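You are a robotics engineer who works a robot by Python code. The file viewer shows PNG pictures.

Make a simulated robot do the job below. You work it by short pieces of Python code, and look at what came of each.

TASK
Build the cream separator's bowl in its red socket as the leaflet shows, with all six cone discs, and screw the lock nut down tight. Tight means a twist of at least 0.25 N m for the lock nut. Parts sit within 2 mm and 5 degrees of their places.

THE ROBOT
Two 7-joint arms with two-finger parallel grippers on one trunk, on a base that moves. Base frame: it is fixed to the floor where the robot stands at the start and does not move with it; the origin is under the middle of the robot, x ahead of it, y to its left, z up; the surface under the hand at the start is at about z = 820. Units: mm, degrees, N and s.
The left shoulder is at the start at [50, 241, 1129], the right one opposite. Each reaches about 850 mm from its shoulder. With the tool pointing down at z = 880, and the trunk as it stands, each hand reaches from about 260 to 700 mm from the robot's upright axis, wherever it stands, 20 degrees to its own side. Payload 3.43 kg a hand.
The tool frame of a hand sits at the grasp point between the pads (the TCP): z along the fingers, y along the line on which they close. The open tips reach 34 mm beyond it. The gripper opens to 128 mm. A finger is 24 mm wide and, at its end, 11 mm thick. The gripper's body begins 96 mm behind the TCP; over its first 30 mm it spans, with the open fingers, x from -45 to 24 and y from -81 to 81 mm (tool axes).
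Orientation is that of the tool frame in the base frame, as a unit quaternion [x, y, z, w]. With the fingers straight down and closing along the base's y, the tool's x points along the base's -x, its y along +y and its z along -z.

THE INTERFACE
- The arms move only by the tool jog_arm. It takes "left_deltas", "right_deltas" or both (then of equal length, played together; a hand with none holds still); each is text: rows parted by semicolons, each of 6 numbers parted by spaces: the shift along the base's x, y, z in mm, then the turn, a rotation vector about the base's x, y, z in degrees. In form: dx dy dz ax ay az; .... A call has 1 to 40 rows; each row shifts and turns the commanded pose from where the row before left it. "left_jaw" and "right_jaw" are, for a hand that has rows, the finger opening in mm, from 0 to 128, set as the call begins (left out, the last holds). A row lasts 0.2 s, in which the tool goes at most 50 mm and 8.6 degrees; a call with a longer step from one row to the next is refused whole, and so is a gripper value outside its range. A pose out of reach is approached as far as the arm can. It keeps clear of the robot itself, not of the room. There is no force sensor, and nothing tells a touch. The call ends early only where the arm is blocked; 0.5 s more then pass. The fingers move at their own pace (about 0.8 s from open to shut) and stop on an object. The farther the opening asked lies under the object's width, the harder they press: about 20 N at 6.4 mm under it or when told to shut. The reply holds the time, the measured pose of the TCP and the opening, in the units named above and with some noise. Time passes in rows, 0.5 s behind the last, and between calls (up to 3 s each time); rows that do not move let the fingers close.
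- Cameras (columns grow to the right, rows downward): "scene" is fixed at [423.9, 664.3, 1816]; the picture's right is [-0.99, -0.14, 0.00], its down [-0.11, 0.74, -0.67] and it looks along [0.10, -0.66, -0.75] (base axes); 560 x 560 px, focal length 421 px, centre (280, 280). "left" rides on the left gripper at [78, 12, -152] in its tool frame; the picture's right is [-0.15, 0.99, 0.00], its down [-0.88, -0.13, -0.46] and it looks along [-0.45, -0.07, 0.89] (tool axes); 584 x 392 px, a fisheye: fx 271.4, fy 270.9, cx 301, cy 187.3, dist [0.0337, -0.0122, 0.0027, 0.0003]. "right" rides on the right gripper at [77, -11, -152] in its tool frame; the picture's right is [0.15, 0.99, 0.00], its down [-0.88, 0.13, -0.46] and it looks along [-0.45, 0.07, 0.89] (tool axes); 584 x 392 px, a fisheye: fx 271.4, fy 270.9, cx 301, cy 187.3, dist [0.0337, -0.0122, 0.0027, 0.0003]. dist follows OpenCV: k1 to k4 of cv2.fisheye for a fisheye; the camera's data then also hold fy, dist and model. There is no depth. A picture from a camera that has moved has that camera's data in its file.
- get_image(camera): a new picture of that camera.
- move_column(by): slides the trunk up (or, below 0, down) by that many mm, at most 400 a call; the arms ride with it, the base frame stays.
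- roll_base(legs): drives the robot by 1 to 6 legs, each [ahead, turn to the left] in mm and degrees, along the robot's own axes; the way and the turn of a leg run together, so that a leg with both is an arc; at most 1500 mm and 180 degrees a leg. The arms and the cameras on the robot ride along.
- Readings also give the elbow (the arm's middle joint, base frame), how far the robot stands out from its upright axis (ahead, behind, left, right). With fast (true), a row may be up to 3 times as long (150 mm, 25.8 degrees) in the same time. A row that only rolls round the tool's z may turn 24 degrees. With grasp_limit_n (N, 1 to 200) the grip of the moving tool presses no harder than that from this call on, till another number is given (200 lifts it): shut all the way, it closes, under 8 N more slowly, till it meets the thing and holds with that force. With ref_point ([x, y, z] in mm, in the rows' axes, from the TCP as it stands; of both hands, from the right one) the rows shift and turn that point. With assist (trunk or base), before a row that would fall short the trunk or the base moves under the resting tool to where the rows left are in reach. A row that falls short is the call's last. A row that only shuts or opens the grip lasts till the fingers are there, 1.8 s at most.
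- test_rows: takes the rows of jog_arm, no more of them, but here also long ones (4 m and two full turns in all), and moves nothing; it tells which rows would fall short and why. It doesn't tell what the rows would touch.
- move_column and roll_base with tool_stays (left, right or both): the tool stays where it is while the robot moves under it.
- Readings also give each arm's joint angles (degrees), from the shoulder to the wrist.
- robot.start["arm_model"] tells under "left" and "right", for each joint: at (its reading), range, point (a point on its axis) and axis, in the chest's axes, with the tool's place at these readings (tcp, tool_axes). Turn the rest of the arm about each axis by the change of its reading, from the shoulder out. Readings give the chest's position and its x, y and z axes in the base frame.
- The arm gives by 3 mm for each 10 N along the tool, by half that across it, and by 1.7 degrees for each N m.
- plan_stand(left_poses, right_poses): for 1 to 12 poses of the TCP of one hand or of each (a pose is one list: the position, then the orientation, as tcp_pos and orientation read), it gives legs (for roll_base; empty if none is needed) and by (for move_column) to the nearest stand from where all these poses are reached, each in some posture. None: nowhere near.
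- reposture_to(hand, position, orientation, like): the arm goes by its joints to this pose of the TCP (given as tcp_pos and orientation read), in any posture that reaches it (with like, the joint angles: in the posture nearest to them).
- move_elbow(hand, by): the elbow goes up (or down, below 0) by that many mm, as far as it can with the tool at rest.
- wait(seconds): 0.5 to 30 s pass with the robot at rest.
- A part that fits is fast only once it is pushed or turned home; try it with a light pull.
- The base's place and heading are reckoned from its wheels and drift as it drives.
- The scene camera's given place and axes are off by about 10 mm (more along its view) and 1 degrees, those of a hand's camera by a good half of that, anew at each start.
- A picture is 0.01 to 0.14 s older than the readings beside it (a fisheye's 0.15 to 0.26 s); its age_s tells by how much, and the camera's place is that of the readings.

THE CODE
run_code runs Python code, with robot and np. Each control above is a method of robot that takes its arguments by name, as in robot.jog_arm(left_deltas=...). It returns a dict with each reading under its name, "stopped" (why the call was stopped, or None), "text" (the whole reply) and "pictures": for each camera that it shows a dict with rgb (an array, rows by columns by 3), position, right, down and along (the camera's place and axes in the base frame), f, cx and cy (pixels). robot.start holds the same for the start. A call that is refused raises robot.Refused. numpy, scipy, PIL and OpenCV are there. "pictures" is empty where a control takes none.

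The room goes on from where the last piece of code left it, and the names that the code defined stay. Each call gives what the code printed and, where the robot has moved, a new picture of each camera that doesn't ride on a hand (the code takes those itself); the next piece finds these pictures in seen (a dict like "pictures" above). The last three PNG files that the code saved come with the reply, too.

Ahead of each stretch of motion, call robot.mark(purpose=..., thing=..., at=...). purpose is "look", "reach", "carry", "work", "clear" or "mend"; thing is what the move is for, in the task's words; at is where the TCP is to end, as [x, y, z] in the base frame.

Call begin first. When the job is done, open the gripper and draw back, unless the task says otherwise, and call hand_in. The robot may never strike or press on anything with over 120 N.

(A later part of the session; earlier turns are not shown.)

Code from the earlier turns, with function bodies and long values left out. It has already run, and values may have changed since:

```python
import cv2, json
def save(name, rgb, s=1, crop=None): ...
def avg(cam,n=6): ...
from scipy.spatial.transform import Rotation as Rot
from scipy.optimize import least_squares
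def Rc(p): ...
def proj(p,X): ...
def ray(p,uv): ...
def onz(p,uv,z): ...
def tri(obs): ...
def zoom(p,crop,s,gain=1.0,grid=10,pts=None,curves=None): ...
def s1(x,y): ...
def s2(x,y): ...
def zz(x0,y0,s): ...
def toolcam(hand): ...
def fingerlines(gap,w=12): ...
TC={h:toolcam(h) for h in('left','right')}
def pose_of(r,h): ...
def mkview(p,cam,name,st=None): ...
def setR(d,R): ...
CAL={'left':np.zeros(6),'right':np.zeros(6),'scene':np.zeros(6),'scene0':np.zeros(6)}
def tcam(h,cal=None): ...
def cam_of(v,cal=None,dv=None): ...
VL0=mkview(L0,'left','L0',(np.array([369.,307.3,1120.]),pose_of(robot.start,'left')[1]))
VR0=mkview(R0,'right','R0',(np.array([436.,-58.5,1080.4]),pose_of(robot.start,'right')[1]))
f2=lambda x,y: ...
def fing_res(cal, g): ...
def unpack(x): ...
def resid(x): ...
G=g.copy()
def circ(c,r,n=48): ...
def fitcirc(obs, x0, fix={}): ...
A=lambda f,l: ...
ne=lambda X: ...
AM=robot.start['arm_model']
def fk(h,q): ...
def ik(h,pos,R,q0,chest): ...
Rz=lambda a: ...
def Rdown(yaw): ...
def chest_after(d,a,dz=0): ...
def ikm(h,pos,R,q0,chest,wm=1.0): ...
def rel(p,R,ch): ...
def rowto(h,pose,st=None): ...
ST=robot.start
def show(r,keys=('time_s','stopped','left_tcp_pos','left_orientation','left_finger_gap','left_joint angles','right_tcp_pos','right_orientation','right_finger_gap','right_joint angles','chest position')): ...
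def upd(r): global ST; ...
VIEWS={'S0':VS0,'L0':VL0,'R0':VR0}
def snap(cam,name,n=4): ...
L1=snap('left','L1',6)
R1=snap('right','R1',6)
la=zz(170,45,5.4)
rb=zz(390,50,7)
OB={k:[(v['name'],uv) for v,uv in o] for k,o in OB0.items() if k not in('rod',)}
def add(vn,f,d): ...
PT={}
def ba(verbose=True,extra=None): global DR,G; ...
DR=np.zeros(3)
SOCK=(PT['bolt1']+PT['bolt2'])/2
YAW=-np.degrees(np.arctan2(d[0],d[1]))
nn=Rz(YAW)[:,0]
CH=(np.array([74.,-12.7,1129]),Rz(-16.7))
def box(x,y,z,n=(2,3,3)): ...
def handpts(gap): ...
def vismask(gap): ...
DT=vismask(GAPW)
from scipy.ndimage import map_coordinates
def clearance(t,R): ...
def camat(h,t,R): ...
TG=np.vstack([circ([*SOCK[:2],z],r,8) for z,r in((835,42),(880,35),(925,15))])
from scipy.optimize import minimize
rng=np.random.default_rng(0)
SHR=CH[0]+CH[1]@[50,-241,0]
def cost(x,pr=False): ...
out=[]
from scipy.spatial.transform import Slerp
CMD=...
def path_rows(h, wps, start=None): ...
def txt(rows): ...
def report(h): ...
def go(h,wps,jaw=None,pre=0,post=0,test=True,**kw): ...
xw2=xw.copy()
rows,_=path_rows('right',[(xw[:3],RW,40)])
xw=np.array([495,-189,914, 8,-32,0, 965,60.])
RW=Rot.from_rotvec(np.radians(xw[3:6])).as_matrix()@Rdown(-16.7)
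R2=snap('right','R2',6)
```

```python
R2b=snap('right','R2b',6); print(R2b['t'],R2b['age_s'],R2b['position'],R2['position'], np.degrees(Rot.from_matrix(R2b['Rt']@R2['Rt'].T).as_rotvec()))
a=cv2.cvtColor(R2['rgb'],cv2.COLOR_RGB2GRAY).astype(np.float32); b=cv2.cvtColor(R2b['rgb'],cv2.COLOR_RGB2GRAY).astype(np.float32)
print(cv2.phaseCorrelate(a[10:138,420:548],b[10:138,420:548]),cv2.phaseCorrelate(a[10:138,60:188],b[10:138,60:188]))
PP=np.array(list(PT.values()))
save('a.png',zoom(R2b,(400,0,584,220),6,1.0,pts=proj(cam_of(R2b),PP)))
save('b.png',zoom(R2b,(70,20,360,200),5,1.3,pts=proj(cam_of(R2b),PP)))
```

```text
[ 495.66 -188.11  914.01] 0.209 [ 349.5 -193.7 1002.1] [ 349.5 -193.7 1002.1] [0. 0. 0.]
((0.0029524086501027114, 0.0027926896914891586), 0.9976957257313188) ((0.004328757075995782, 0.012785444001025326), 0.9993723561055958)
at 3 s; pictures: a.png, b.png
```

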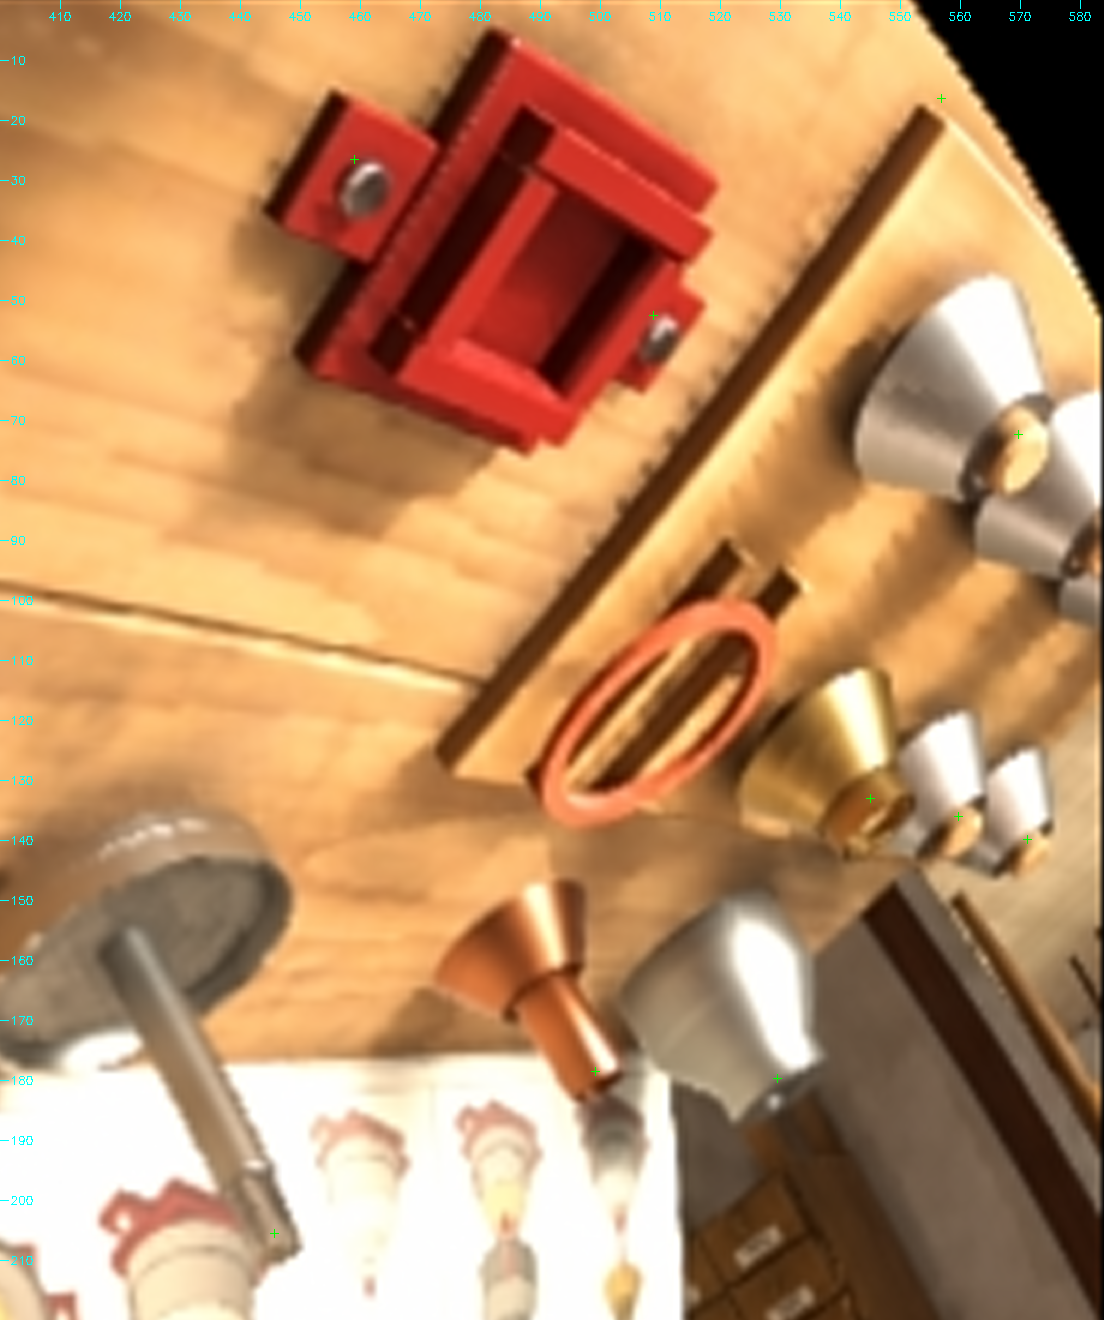

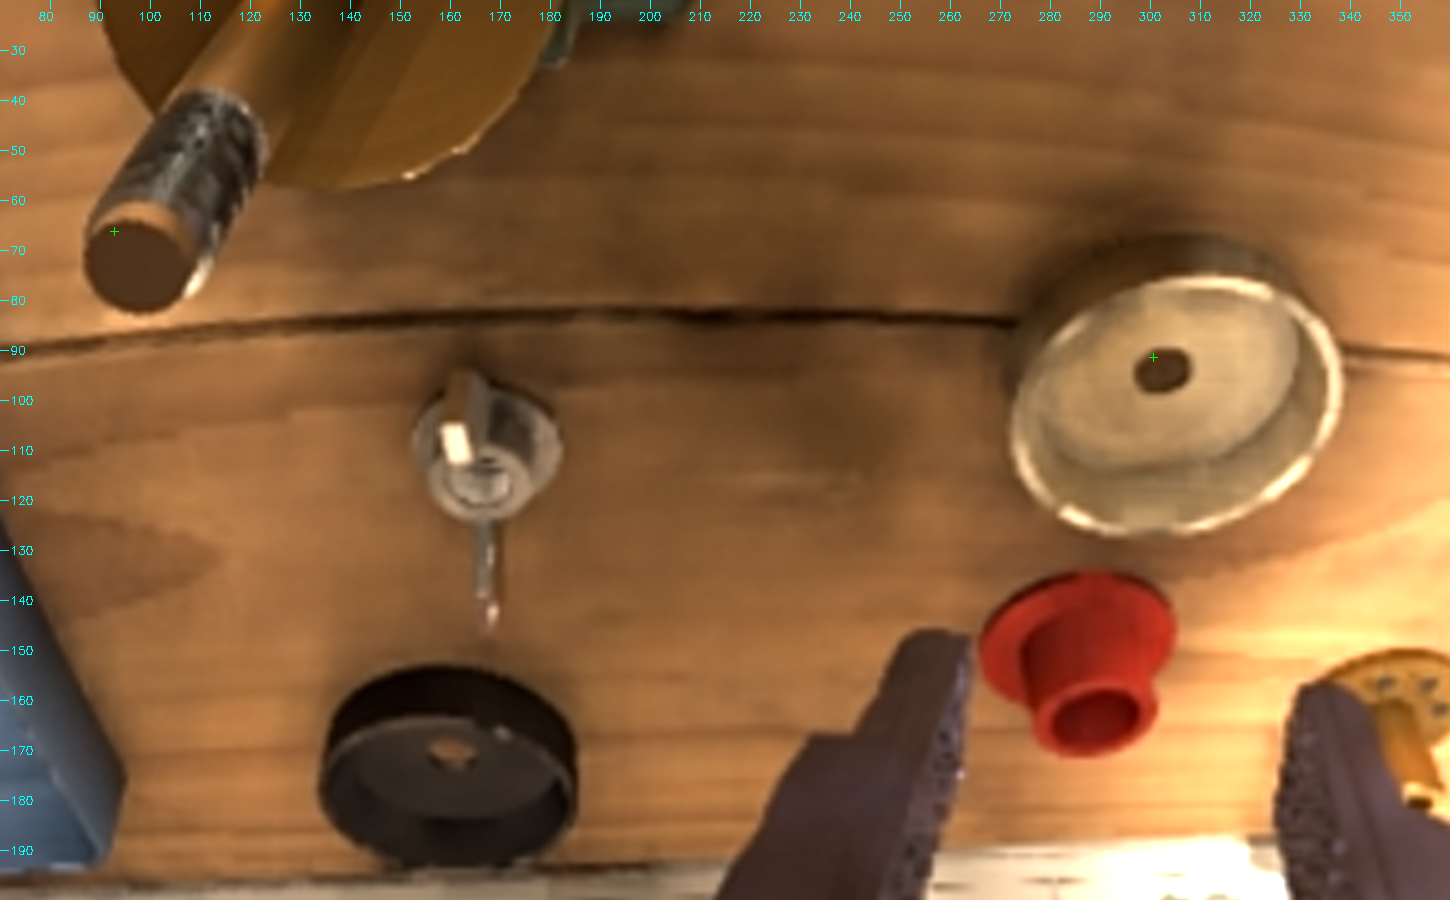

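```python
add('R2',zz(400,0,6),dict(bolt1=(366,188),bolt2=(660,338),bc1=(944,122),A1=(1020,450),B3=(961,833),B4=(1033,853),spin=(279,1245),distr=(600,1087),hood=(776,1102)))
add('R2',zz(70,20,5),dict(rod=(138,265),cup=(1162,370)))
R2['t']=(R2['t']+R2['rd'][0]+np.array([-.9,-.6,-.8]))/2
ba()
```

```text
{'left': array([-5.67,  0.59,  0.96, -0.22,  0.16,  0.22]), 'right': array([  5.13,   2.12, -14.97,  -0.33,   0.08,  -0.16]), 'scene': array([ 0.97, -2.43,  1.5 ,  0.65, -0.11,  0.07])} [  11.29    0.26   23.29 -106.64   29.25   53.32    1.14   -0.1 ] [0.52 0.37 0.22]
rms 0.6560768344641554 {'S0': {'cup': [0.2, 0.8]}, 'L0': {'bc2': [-1.2, 0.2]}, 'L1': {'bc1': [0.0, 0.9]}, 'R2': {'B4': [-0.8, 0.1], 'hood': [0.3, -1.2]}}
L0 [-0.15  0.06 -0.15  0.    0.05  0.01]
L1 [ 0.07 -0.19 -0.02 -0.02 -0.04  0.01]
R0 [ 0.16 -0.06  0.19  0.01 -0.05 -0.04]
R1 [ 0.1   0.49  0.09  0.1  -0.03 -0.01]
R2 [-0.2  -0.21 -0.11 -0.09  0.08  0.02]
A1 [468.75 164.54 863.61]
A2 [496.8  244.83 863.89]
A3 [524.46 325.43 863.94]
A4 [552.24 405.97 863.99]
B2 [591.47 211.87 866.78]
B3 [618.65 292.94 863.92]
B4 [646.57 373.35 863.9 ]
bolt1 [440.78 -12.11 826.85]
bolt2 [470.47  75.32 826.78]
bc1 [414.37 136.68 827.29]
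bc2 [525.33 463.25 830.15]
spin [623.46 -11.66 915.08]
cup [ 494.8  -162.56  822.89]
distr [693.11 161.48 874.97]
hood [737.66 283.9  881.29]
gb2 [ 386.05 -201.98  829.34]
rod [ 371.64 -247.16  930.31]
nut [ 291.06 -293.98  833.51]
at 3 s; pictures: none, as the robot has not moved
```

```python
RD=Rdown(YAW); tgt=np.array([624,-12,985.])-nn*0
robot.mark(purpose='reach',thing='bowl base',at=[624,-12,890])
q,e,m,el=ikm('left',tgt,RD,np.array([105,32,-104,85,100,-86,48.]),CH); print(q,e,el)
r=upd(robot.reposture_to(hand='left',position=tgt.tolist(),orientation=Rot.from_matrix(RD).as_quat().tolist(),like=q.tolist()))
CMD['left']=(tgt,RD); report('left'); report('right')
L2=snap('left','L2',6); R3=snap('right','R3',6); print(L2['t'],R3['t'])
save('l.png',L2['rgb'],2); save('r.png',R3['rgb'],2)
```

```text
[ 113.92   27.63 -110.46   80.19  112.31  -85.4    45.48] 0.00017511847728462525 [ 478.48  250.6  1237.51]
t=8.6 left tcp [624.2 -11.6 984.9] err [ 0.2  0.4 -0.1] rot [ 0.11 -0.02 -0.28] gap 127.9 q [110, 28, -105, 80, 108, -88, 46] chestz 1128.7 stopped None
t=8.6 right tcp [ 495.6 -187.4  914.5] err [0.6 1.6 0.5] rot [ 0.01  0.07 -0.07] gap 49.9 q [83, 37, -86, 124, -123, 75, -90] chestz 1128.7 stopped None
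[621.47 -12.02 985.95] [ 495.93 -188.58  914.06]
at 9 s; pictures: scene, l.png, r.png
```

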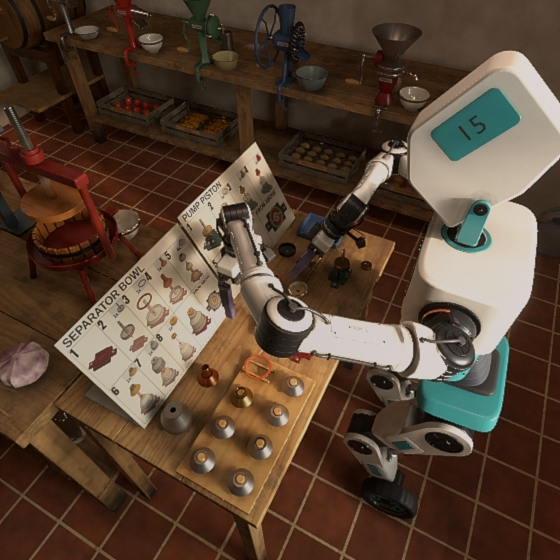

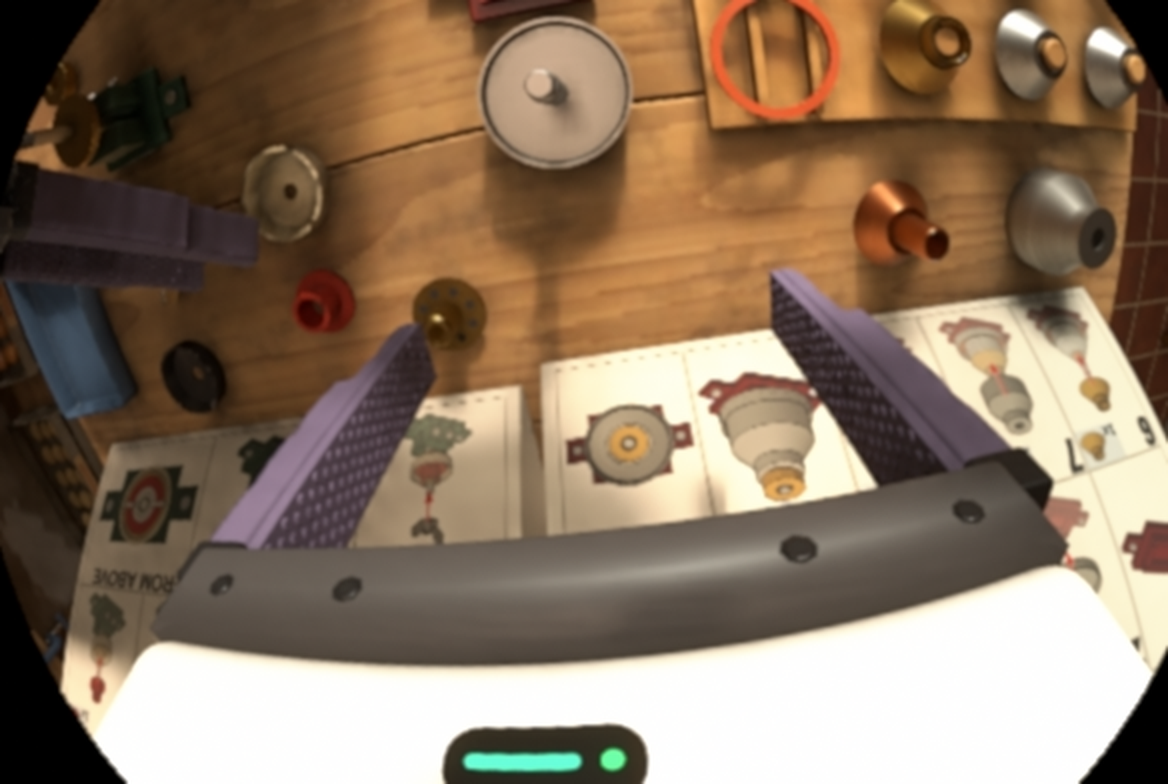

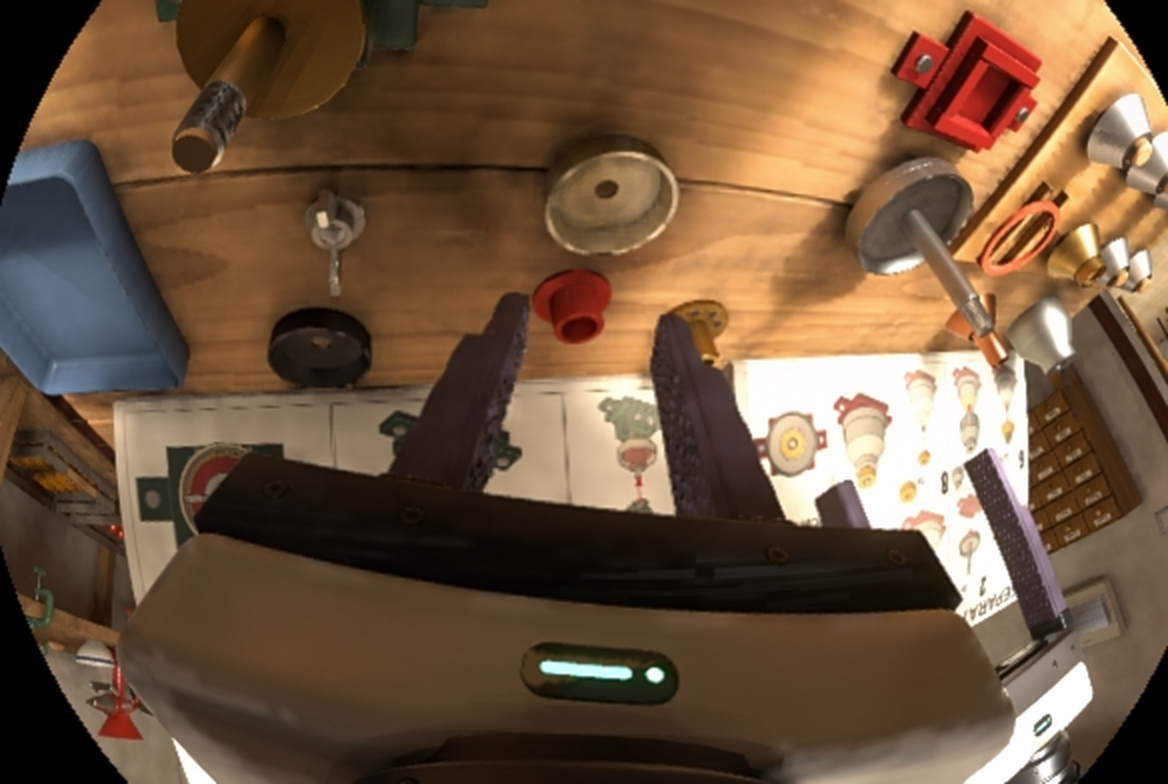

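```python
print(r['text'])
d=np.abs(R3['frgb']-R2['frgb']).mean(2); save('d.png',np.clip(d*4,0,255),2)
PP=np.array(list(PT.values()))
save('a.png',zoom(L2,(225,0,425,95),7.5,1.0,pts=proj(cam_of(L2),PP)))
save('b.png',zoom(L2,(420,0,584,145),8,1.0,pts=proj(cam_of(L2),PP)))
```

```text
time_s: 8.6
left_tcp_pos: [624.2, -11.6, 984.9]
left_orientation: [0.168, 0.986, 0.001, 0.0]
left_finger_gap: 127.9
left_joint angles: [110.5, 28.4, -105.0, 80.1, 108.5, -88.4, 46.5]
left_elbow: [482.0, 254.6, 1221.2]
right_tcp_pos: [495.6, -187.4, 914.5]
right_orientation: [0.14, 0.949, 0.108, 0.262]
right_finger_gap: 49.9
right_joint angles: [83.1, 36.9, -86.2, 124.4, -122.9, 74.9, -89.7]
right_elbow: [250.7, -494.0, 1100.6]
trunk travel left (down, up): [-300.0, 101.0]
robot x, y, heading: [74.8, -15.9, -16.8]
stands out: [575.0, 280.0, 441.0, 471.0]
chest position: [75.6, -12.3, 1128.7]
chest axes: [[0.9579, -0.2873, 0.0], [0.2873, 0.9579, 0.0], [0.0, 0.0, 1.0]]
at 9 s; pictures: d.png, a.png, b.png
```

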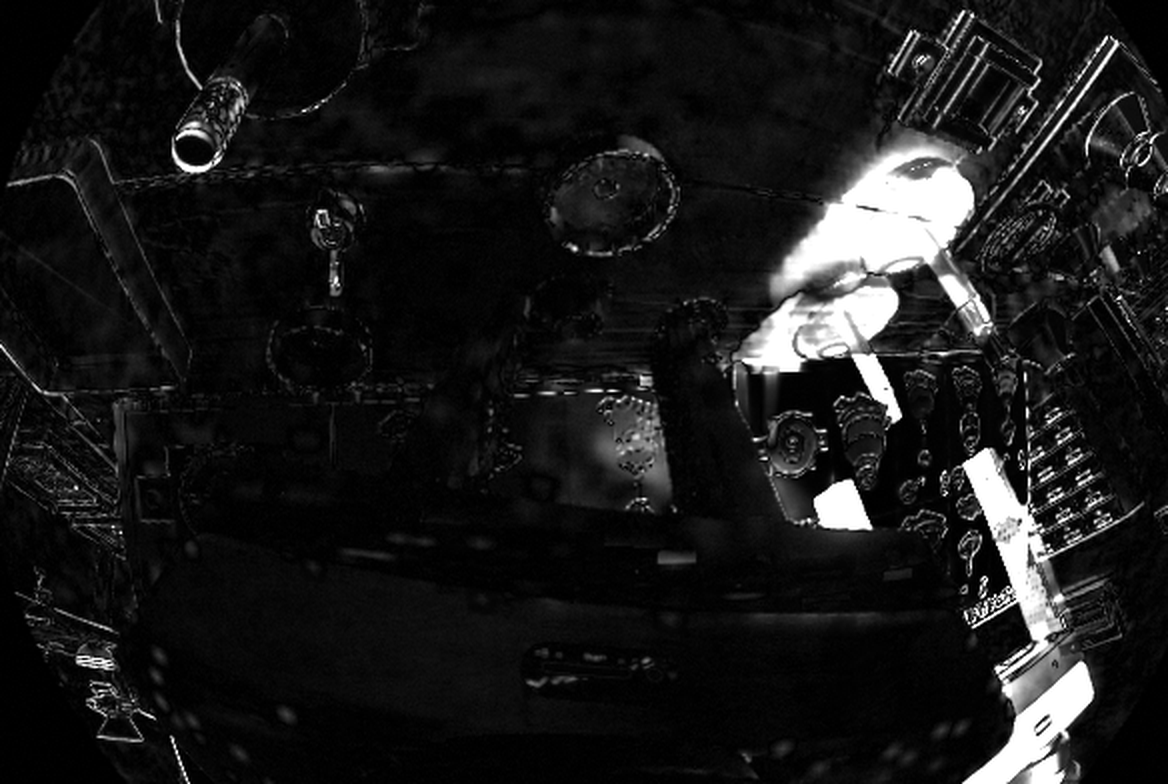

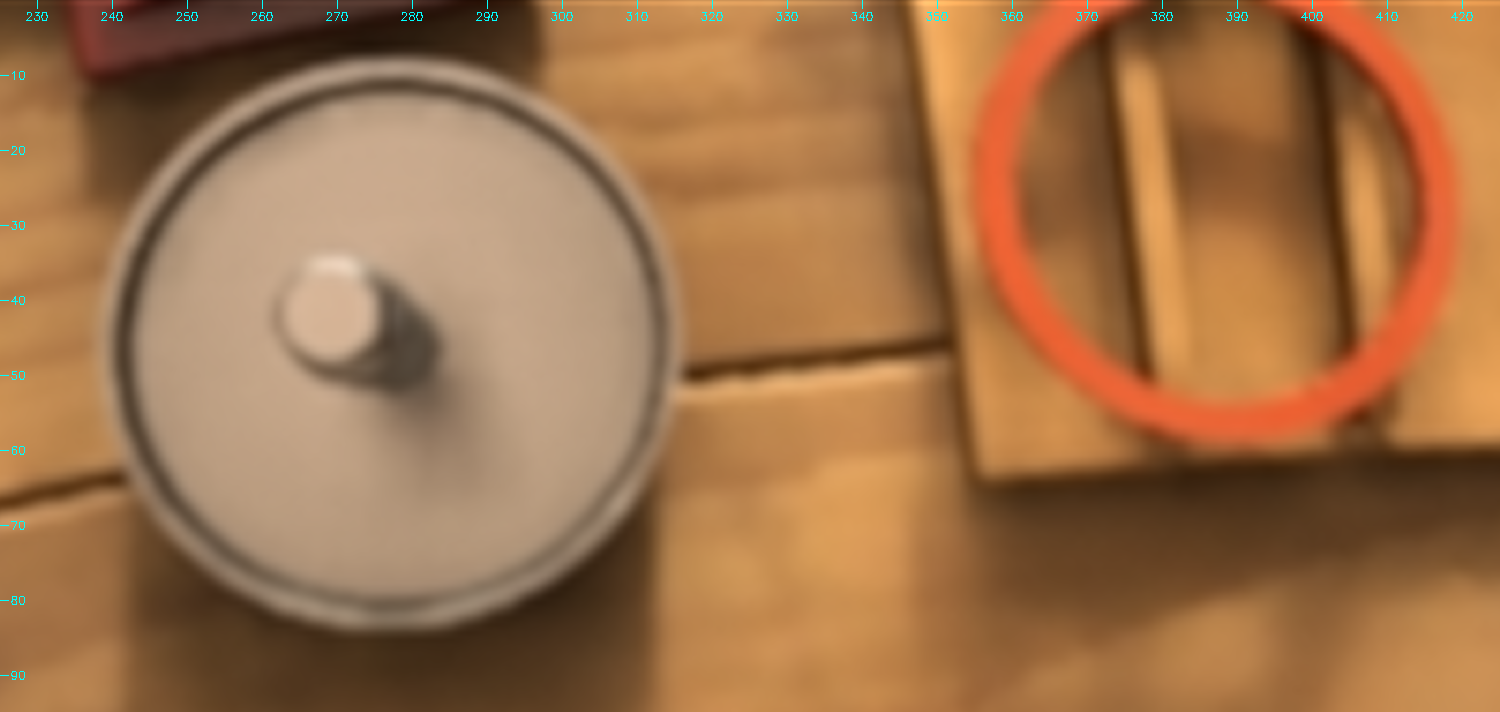

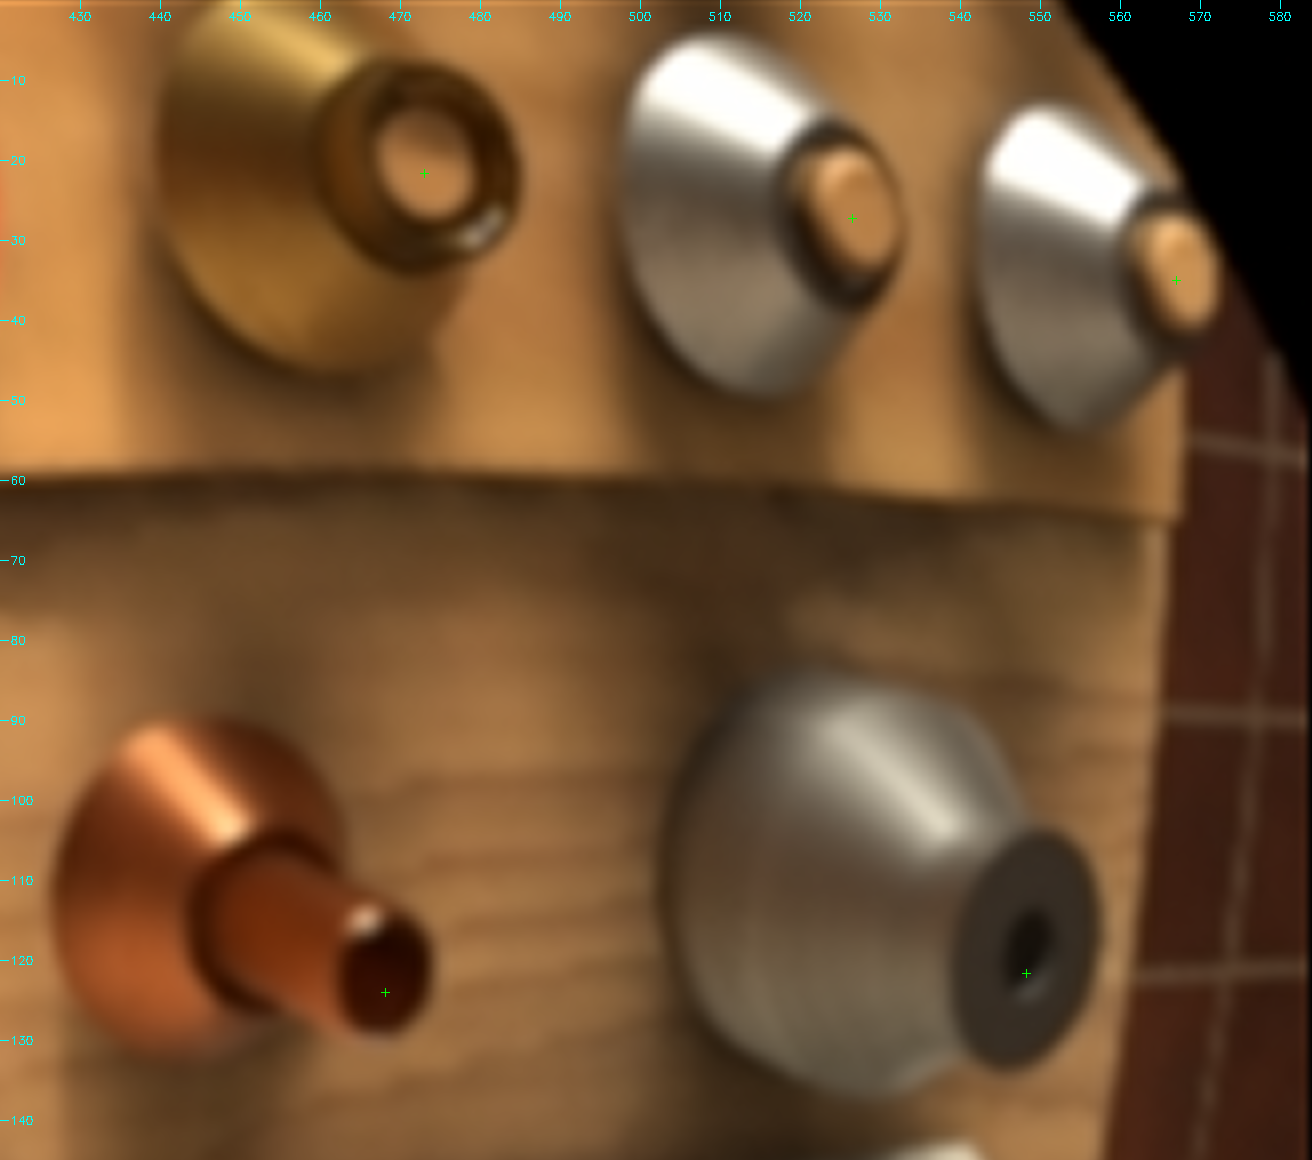

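```python
import inspect
def fuse(v):
    t,R=v['rd']; off=np.array([-.9,-.6,-.8]) if v['cam']=='right' else np.array([-1.2,-.3,0.])
    if v['cam']=='left': off=R@np.array([1.2,-.2,0.2])
    else: off=R@np.array([0.5,-1.0,0.9])
    Rm=Rot.from_matrix([R,v['Rt']]).mean().as_matrix(); tp=v['position']-Rm@TC[v['cam']]['position']
    v['t']=(tp+t+off)/2; v['Rt']=Rm; return v
for v in (L1,R1,R2,L2,R3):
    t,R=v['rd']; print(v['name'],R.T@(v['position']-t),np.degrees(Rot.from_matrix(R.T@Rc(v)@Rc(TC[v['cam']]).T).as_rotvec()))
save('a.png',zoom(R3,(410,0,584,200),7,1.0))
```

```text
L1 [  78.77   11.68 -151.1 ] [0.02 0.02 0.02]
R1 [  77.29  -12.47 -151.  ] [-0.04  0.01 -0.1 ]
R2 [  76.7   -12.07 -151.49] [-0.02 -0.04  0.06]
L2 [  80.34   11.34 -153.05] [0.18 0.03 0.12]
R3 [  76.98  -12.36 -151.38] [-0.11 -0.16  0.07]
at 9 s; pictures: a.png
```

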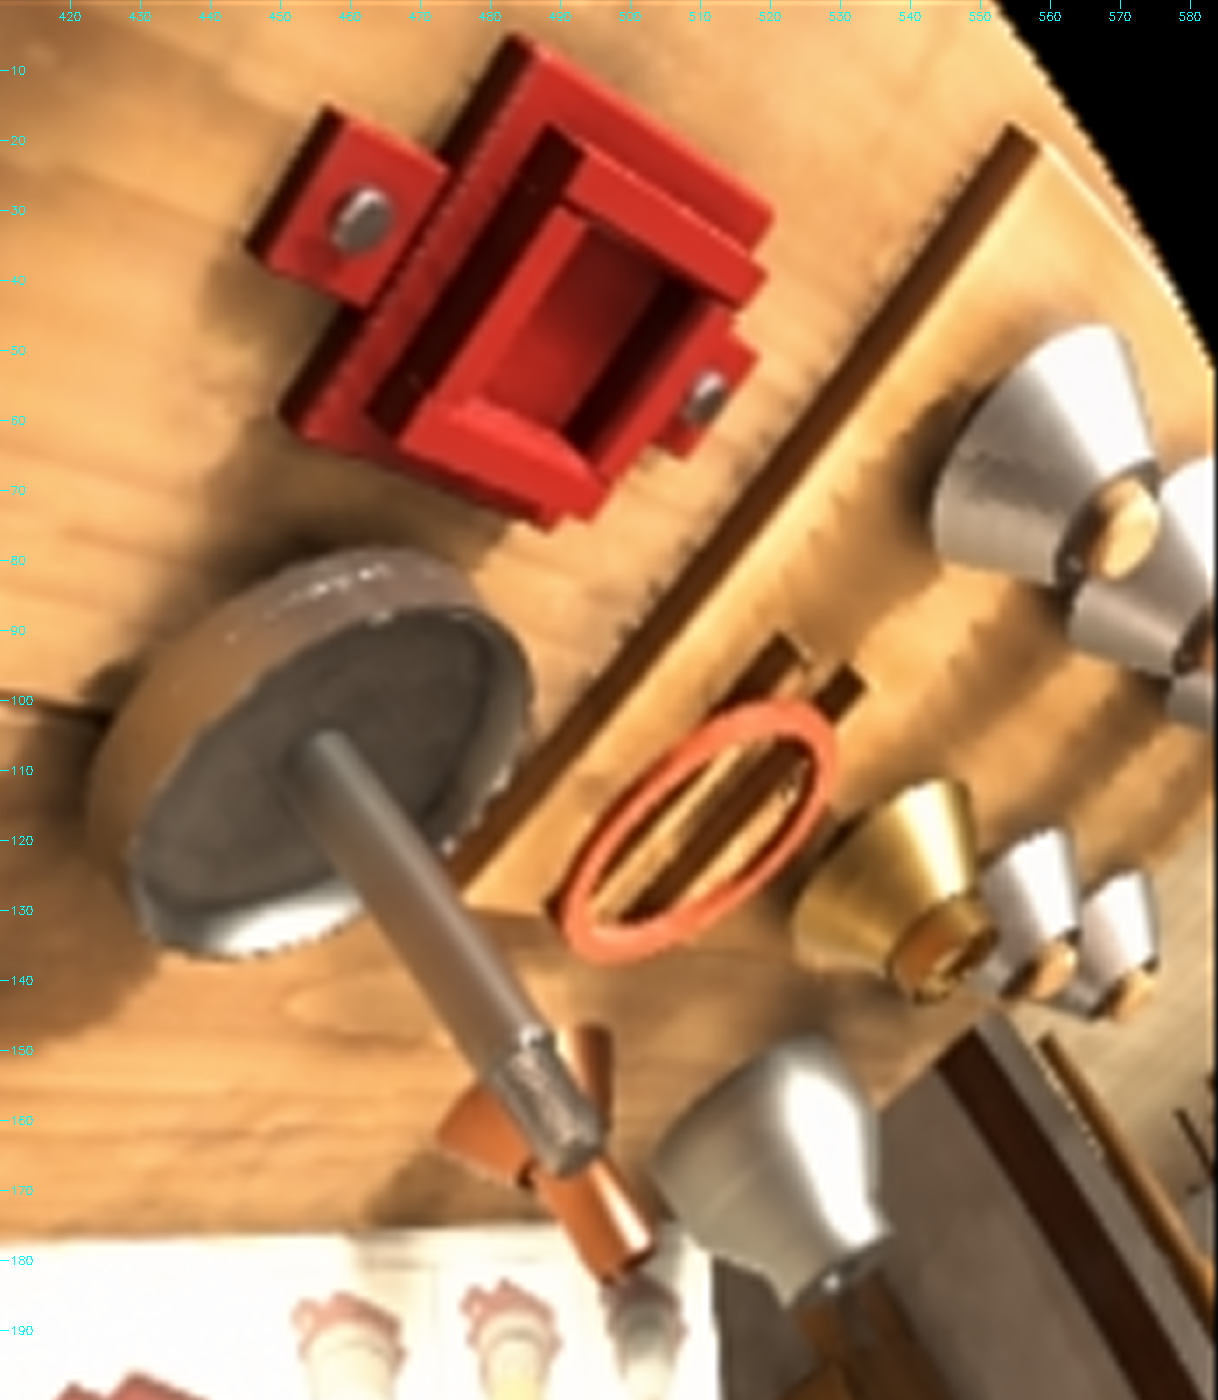

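```python
def fuse(v):
    t,R=v['rd']; off=R@(np.array([1.4,-.4,0.0]) if v['cam']=='left' else np.array([0.1,-1.3,0.7]))
    Rp=Rc(v)@Rc(TC[v['cam']]).T; Rm=Rot.from_matrix([R,Rp]).mean().as_matrix(); tp=v['position']-Rm@TC[v['cam']]['position']
    v['t']=(tp-off+t)/2; v['Rt']=Rm; return v
for v in (L1,R1,R2,L2,R3): fuse(v)
VL0['t']=np.array([369.3,307.4,1120.4]); VR0['t']=np.array([435.9,-58.3,1080.6])
def snap(cam,name,n=5):
    v=mkview(avg(cam,n),cam,name)
    if cam!='scene': v['rd']=pose_of(ST,cam); v['gap']=ST[cam+'_finger_gap']; v['cmd']=CMD[cam]; fuse(v)
    VIEWS[name]=v; return v
add('R3',zz(410,0,7),dict(bolt1=(368,217),bolt2=(707,398),bc1=(1040,148),A1=(1128,528),B3=(1055,972),B4=(1137,997),spin2=(574,1158),hood=(833,1281),bc3=(462,905)))
add('L2',zz(225,0,7.5),dict(spin2=(331,317),bc3=(982,473)))
add('L2',zz(420,0,8),dict(B2=(428,165),B3=(849,207),B4=(1183,271),distr=(386,980),hood=(1030,950),bc4=(1180,520)))
add('L1',la,dict(bc3=(512,657))); add('R1',rb,dict(bc3=(442,775),bc4=(1142,990))); add('S0',s1,dict(bc4=(183,915)))
add('L2',lambda x,y:np.array([x,y])/2-.25,dict(cup=(290,191),gb2=(172,97)))
add('R3',lambda x,y:np.array([x,y])/2-.25,dict(cup=(606.5,189.5)))
src=open('/dev/null').read()
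SDV=np.array([.7,.7,.7,.2,.2,.2])
def ba(verbose=True,extra=None):
    global G,DR
    names=[k for k in OB if len(OB[k])>=2]
    vn=sorted({n for k in names for n,_ in OB[k] if VIEWS[n]['cam']!='scene'})
    X0=np.array([PT[k] if k in PT else tri([(cam_of(VIEWS[n]),uv) for n,uv in OB[k]])[0] for k in names])
    nv=len(vn); byv={}
    for i,k in enumerate(names):
        for n,uv in OB[k]: byv.setdefault(n,[]).append((i,uv))
    def un(x):
        cal={'left':x[0:6],'right':x[6:12],'scene0':x[12:18],'scene':x[12:18]}
        return cal,x[18:26],x[26:29],x[29:29+6*nv].reshape(-1,6),x[29+6*nv:].reshape(-1,3)
    def dvof(n,dr,dv):
        d=dv[vn.index(n)].copy(); v=VIEWS[n]
        if v.get('pre'):
            d[:3]+=Rz(dr[2])@v['t']-v['t']+[dr[0],dr[1],0]; d[5]+=dr[2]
        return d
    def rs(x,lab=False):
        cal,g,dr,dv,X=un(x); res=[fing_res(cal,g)]; out={}
        for n,l in byv.items():
            c=cam_of(VIEWS[n],cal,dvof(n,dr,dv) if n in vn else None)
            e=proj(c,X[[i for i,_ in l]])-np.array([uv for _,uv in l]); res.append(e.ravel()/0.4)
            out[n]={names[i]:ei.round(1).tolist() for (i,_),ei in zip(l,e) if np.abs(ei).max()>0.7}
        if lab: return out
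        for h in('left','right'): res.append(cal[h]/np.array([5,5,7,.6,.6,.6]))
        res.append(cal['scene0']/np.array([10,12,12,1,1,1])); res.append(dr/[3,3,.3]); res.append((dv/SDV).ravel())
        zs=np.array([X[names.index(k)][2] for k in('A1','A2','A3','A4','B3','B4')]); res.append((zs-zs.mean())/0.3)
        res.append([(X[names.index('bolt1')][2]-X[names.index('bolt2')][2])/0.3])
        if extra: res.append(extra(cal,g,dict(zip(names,X))))
        return np.concatenate(res)
    x0=np.r_[CAL['left'],CAL['right'],CAL['scene'],G,DR,np.zeros(6*nv),X0.ravel()]
    s=least_squares(rs,x0,loss='soft_l1',f_scale=1.5,max_nfev=25); cal,g,dr,dv,X=un(s.x)
    CAL.update({k:v.copy() for k,v in cal.items()}); G=g.copy(); DR=dr.copy()
    for n in vn: VIEWS[n]['dv']=dvof(n,dr,dv)
    PT.update({k:Xk.copy() for k,Xk in zip(names,X)})
    if verbose:
        print({k:CAL[k] for k in('left','right','scene')},g,dr); print('rms',np.sqrt(np.mean(s.fun**2)),{k:v for k,v in rs(s.x,True).items() if v})
        for n in vn: print(n,dv[vn.index(n)])
        print(' | '.join(f'{k} {PT[k].round(1)}' for k in names))
ba()
c2,c3=cam_of(L2),cam_of(R3); za=zz(225,0,7.5); zr=zz(410,0,7)
print('dish top',fitcirc([(c2,A(za,[(102,345),(684,345),(393,54),(393,633),(187,140),(599,140),(187,550),(599,550)])),(c3,A(zr,[(130,880),(215,960),(535,700),(430,603),(200,740),(300,655),(480,812)]))],[535,8,845,40]))
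print('dish bottom',fitcirc([(c3,A(zr,[(87,770),(150,660),(250,585),(370,548)]))],[535,8,832,40],{0:PT['spin2'][0],1:PT['spin2'][1],3:39.5}))
print('ring',fitcirc([(c2,A(za,[(972,190),(1460,205),(1225,443),(1045,370),(1400,365),(1010,55),(1410,45)])),(c3,A(zr,[(838,750),(780,700),(562,925),(615,963),(740,905)]))],[568,122,842,36]))
```

```text
{'left': array([-6.05,  0.42,  2.34, -0.22,  0.11,  0.22]), 'right': array([  4.6 ,   2.33, -13.35,  -0.25,   0.05,  -0.18]), 'scene': array([ 1.37, -0.87,  0.09,  0.59, -0.18,  0.07])} [  11.22    0.25   23.56 -105.91   28.84   52.57    0.69   -0.1 ] [1.28 0.87 0.23]
rms 0.6638364098076922 {'S0': {'spin': [-0.1, 0.7], 'cup': [0.2, 0.8]}, 'L0': {'bc2': [-1.2, 0.2]}, 'L1': {'bc1': [0.0, 0.9]}, 'R2': {'hood': [0.6, -1.2]}, 'R3': {'hood': [1.0, -0.3]}, 'L2': {'hood': [-0.1, 1.2]}}
L0 [-0.17  0.05 -0.26 -0.04  0.12  0.04]
L1 [-0.28 -0.15 -0.06  0.04 -0.02  0.04]
L2 [ 0.48 -0.83  0.38 -0.06  0.   -0.01]
R0 [ 0.24  0.    0.57  0.03 -0.09 -0.07]
R1 [ 0.32  0.93 -0.03  0.15 -0.04  0.02]
R2 [-0.25 -0.06  0.06 -0.13  0.22 -0.01]
R3 [-0.32  0.12 -0.69 -0.12 -0.06  0.04]
A1 [470.1 165.  862.7] | A2 [498.3 245.2 862.9] | A3 [525.9 325.8 862.9] | A4 [553.7 406.4 862.9] | B2 [593.5 212.2 865.3] | B3 [619.9 293.1 862.8] | B4 [648.  374.  862.9] | bolt1 [442.2 -11.3 826.7] | bolt2 [471.9  75.7 826.6] | bc1 [416.1 137.  826.9] | bc2 [526.8 463.7 828.8] | spin [624.7 -11.  914.5] | cup [ 496.1 -161.8  823.3] | distr [694.6 161.7 873.8] | hood [738.7 284.3 879.9] | gb2 [ 387.7 -201.3  827.9] | rod [ 373.2 -245.8  931.1] | nut [ 292.9 -292.8  833.8] | spin2 [537.5   8.4 915.9] | bc3 [591.8  75.6 829.7] | bc4 [704.6 401.  829.5]
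dish top (array([537.2 ,   8.93, 843.67,  39.92]), np.float64(0.9224125310297222))
dish bottom (array([537.53,   8.37, 828.29,  39.5 ]), np.float64(0.5161619112025815))
ring (array([568.07, 123.61, 841.99,  36.99]), np.float64(1.1535974122234713))
at 9 s; pictures: none, as the robot has not moved
```

```python
SOCK=(PT['bolt1']+PT['bolt2'])/2; d=PT['bolt2']-PT['bolt1']; SY=-np.degrees(np.arctan2(d[0],d[1])); print(SOCK,SY)
def loc(X): return (np.atleast_2d(X)-[SOCK[0],SOCK[1],0])@Rz(SY)
for z in (834,837,840):
    print(z,'wall outer',loc(onz(c3,A(zr,[(585,148),(766,273),(590,520),(398,440)]),z))[:,:2].ravel())
for z in (826,829,832):
    print(z,'plate',loc(onz(c3,A(zr,[(540,52),(773,217),(548,532),(300,437)]),z))[:,:2].ravel(), 'wall foot',loc(onz(c3,A(zr,[(550,125),(365,410)]),z))[:,:2].ravel())
for z in (818,821,824):
    print(z,'plate foot',loc(onz(c3,A(zr,[(513,33),(278,412)]),z))[:,:2].ravel())
def sq(a,z,n=12):
    c=np.array([[a,a],[a,-a],[-a,-a],[-a,a],[a,a]]); P=np.vstack([np.linspace(c[i],c[i+1],n,endpoint=False) for i in range(4)]); return np.c_[P,np.full(len(P),z)]@Rz(SY).T+[SOCK[0],SOCK[1],0]
cv=[sq(25,837),sq(16.5,837),sq(16.5,827)]
c1=cam_of(R1); cl1=cam_of(L1)
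save('a.png',zoom(R3,(440,0,530,85),12,1.3,curves=[proj(c3,c) for c in cv]))
save('b.png',np.hstack([zoom(R1,(400,55,465,120),11,1.3,curves=[proj(c1,c) for c in cv]),zoom(L1,(175,80,240,145),11,1.3,curves=[proj(cl1,c) for c in cv])]))
```

```text
[457.05  32.19 826.61] -18.89622814431848
834 wall outer [-24.69 -24.81 -24.07  27.42  26.16  27.73  26.06 -24.12]
837 wall outer [-24.94 -28.6  -24.33  22.75  25.05  23.06  24.95 -27.92]
840 wall outer [-25.19 -32.38 -24.59  18.08  23.94  18.39  23.85 -31.72]
826 plate [-32.31 -32.98 -31.67  32.67  34.11  32.23  34.01 -32.8 ] wall foot [-24.19 -23.6   26.45 -24.1 ]
829 plate [-32.43 -36.47 -31.8   28.11  32.92  27.68  32.83 -36.3 ] wall foot [-24.44 -27.25  25.38 -27.74]
832 plate [-32.54 -39.96 -31.92  23.56  31.73  23.14  31.64 -39.79] wall foot [-24.68 -30.89  24.32 -31.37]
818 plate foot [-32.25 -30.27  34.53 -30.58]
821 plate foot [-32.36 -33.66  33.38 -33.97]
824 plate foot [-32.47 -37.05  32.24 -37.35]
at 9 s; pictures: a.png, b.png
```

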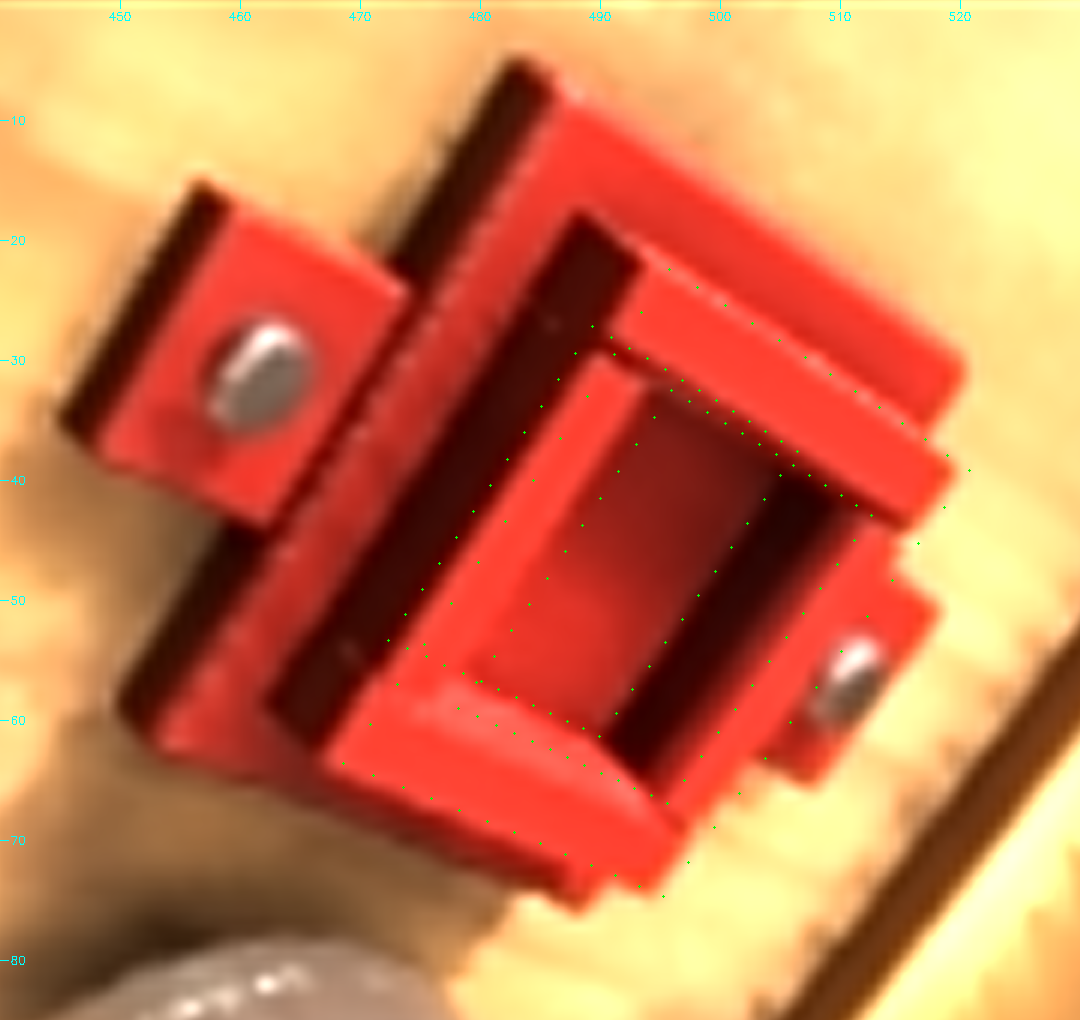

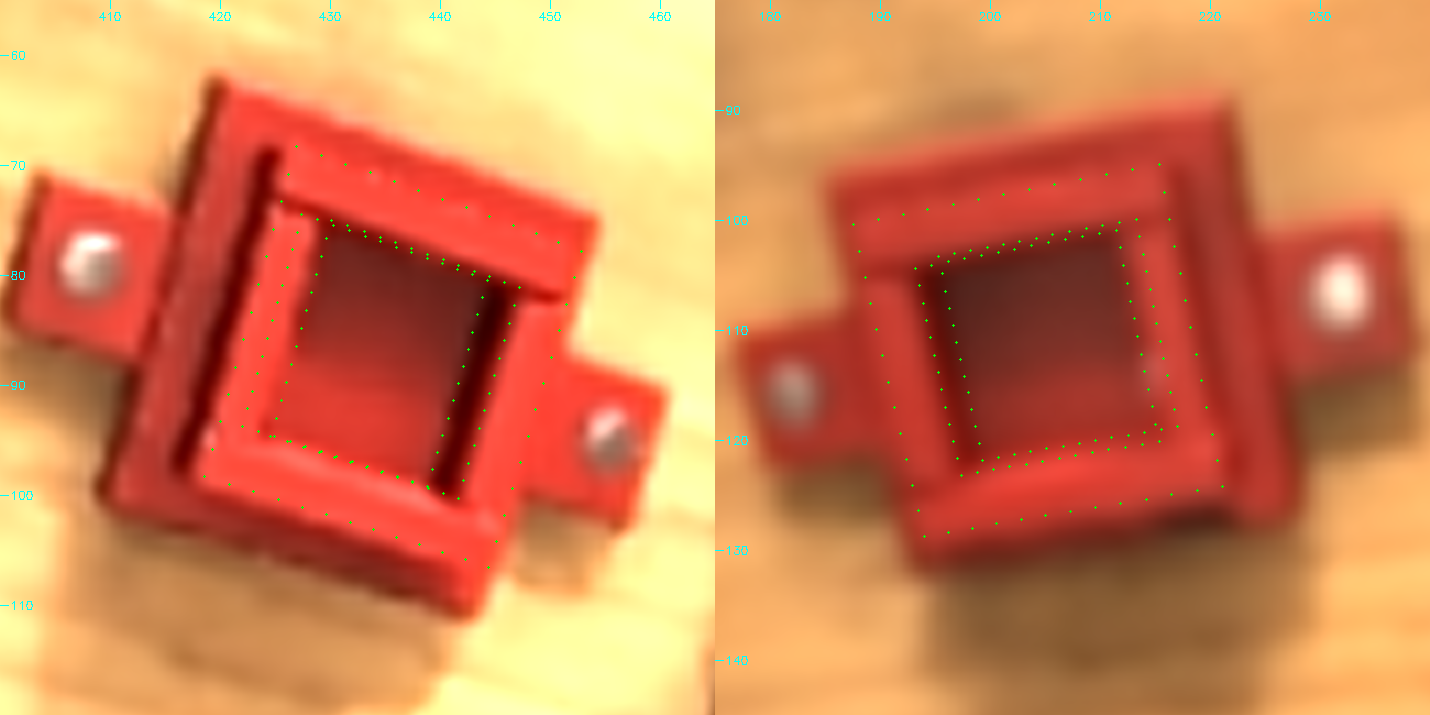

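```python
B0=np.array([537.3,8.8,890.])
robot.mark(purpose='mend',thing='bowl base (reach it where it was shifted to)',at=B0.tolist())
go('left',[(B0+[0,0,45],RD,35,30),(B0,RD,20)],jaw=36)
L3=snap('left','L3'); R4=snap('right','R4'); print(L3['t'])
def tool2w(v,P):
    dv=v.get('dv',np.zeros(6)); return (np.atleast_2d(P)@(Rot.from_rotvec(np.radians(dv[3:])).as_matrix()@v['Rt']).T)+v['t']+dv[:3]
def tipc(gap): return np.array([[sx*11.2,sy*(gap/2+0.6),34] for sy in(-1,1) for sx in(1,-1)])
cv=[circ([537.3,8.7,843.7],39.7),circ([537.3,8.7,915.7],5,16),circ([537.3,8.7,897],6,16)]
save('a.png',zoom(L3,(220,70,380,280),6,1.1,pts=proj(tcam('left'),tipc(36)),curves=[proj(cam_of(L3),c) for c in cv]))
save('b.png',zoom(R4,(410,50,560,230),7,1.1,pts=proj(cam_of(R3),tool2w(L3,tipc(36))),curves=[proj(cam_of(R3),c) for c in cv]))
```

```text
t=10.3 left tcp [538.    9.  889.3] err [ 0.7  0.2 -0.7] rot [-0.04 -0.23  0.17] gap 36.0 q [107, 37, -111, 107, 100, -76, 64] chestz 1128.4 stopped None
[538.25   9.05 889.58]
at 10 s; pictures: scene, a.png, b.png
```

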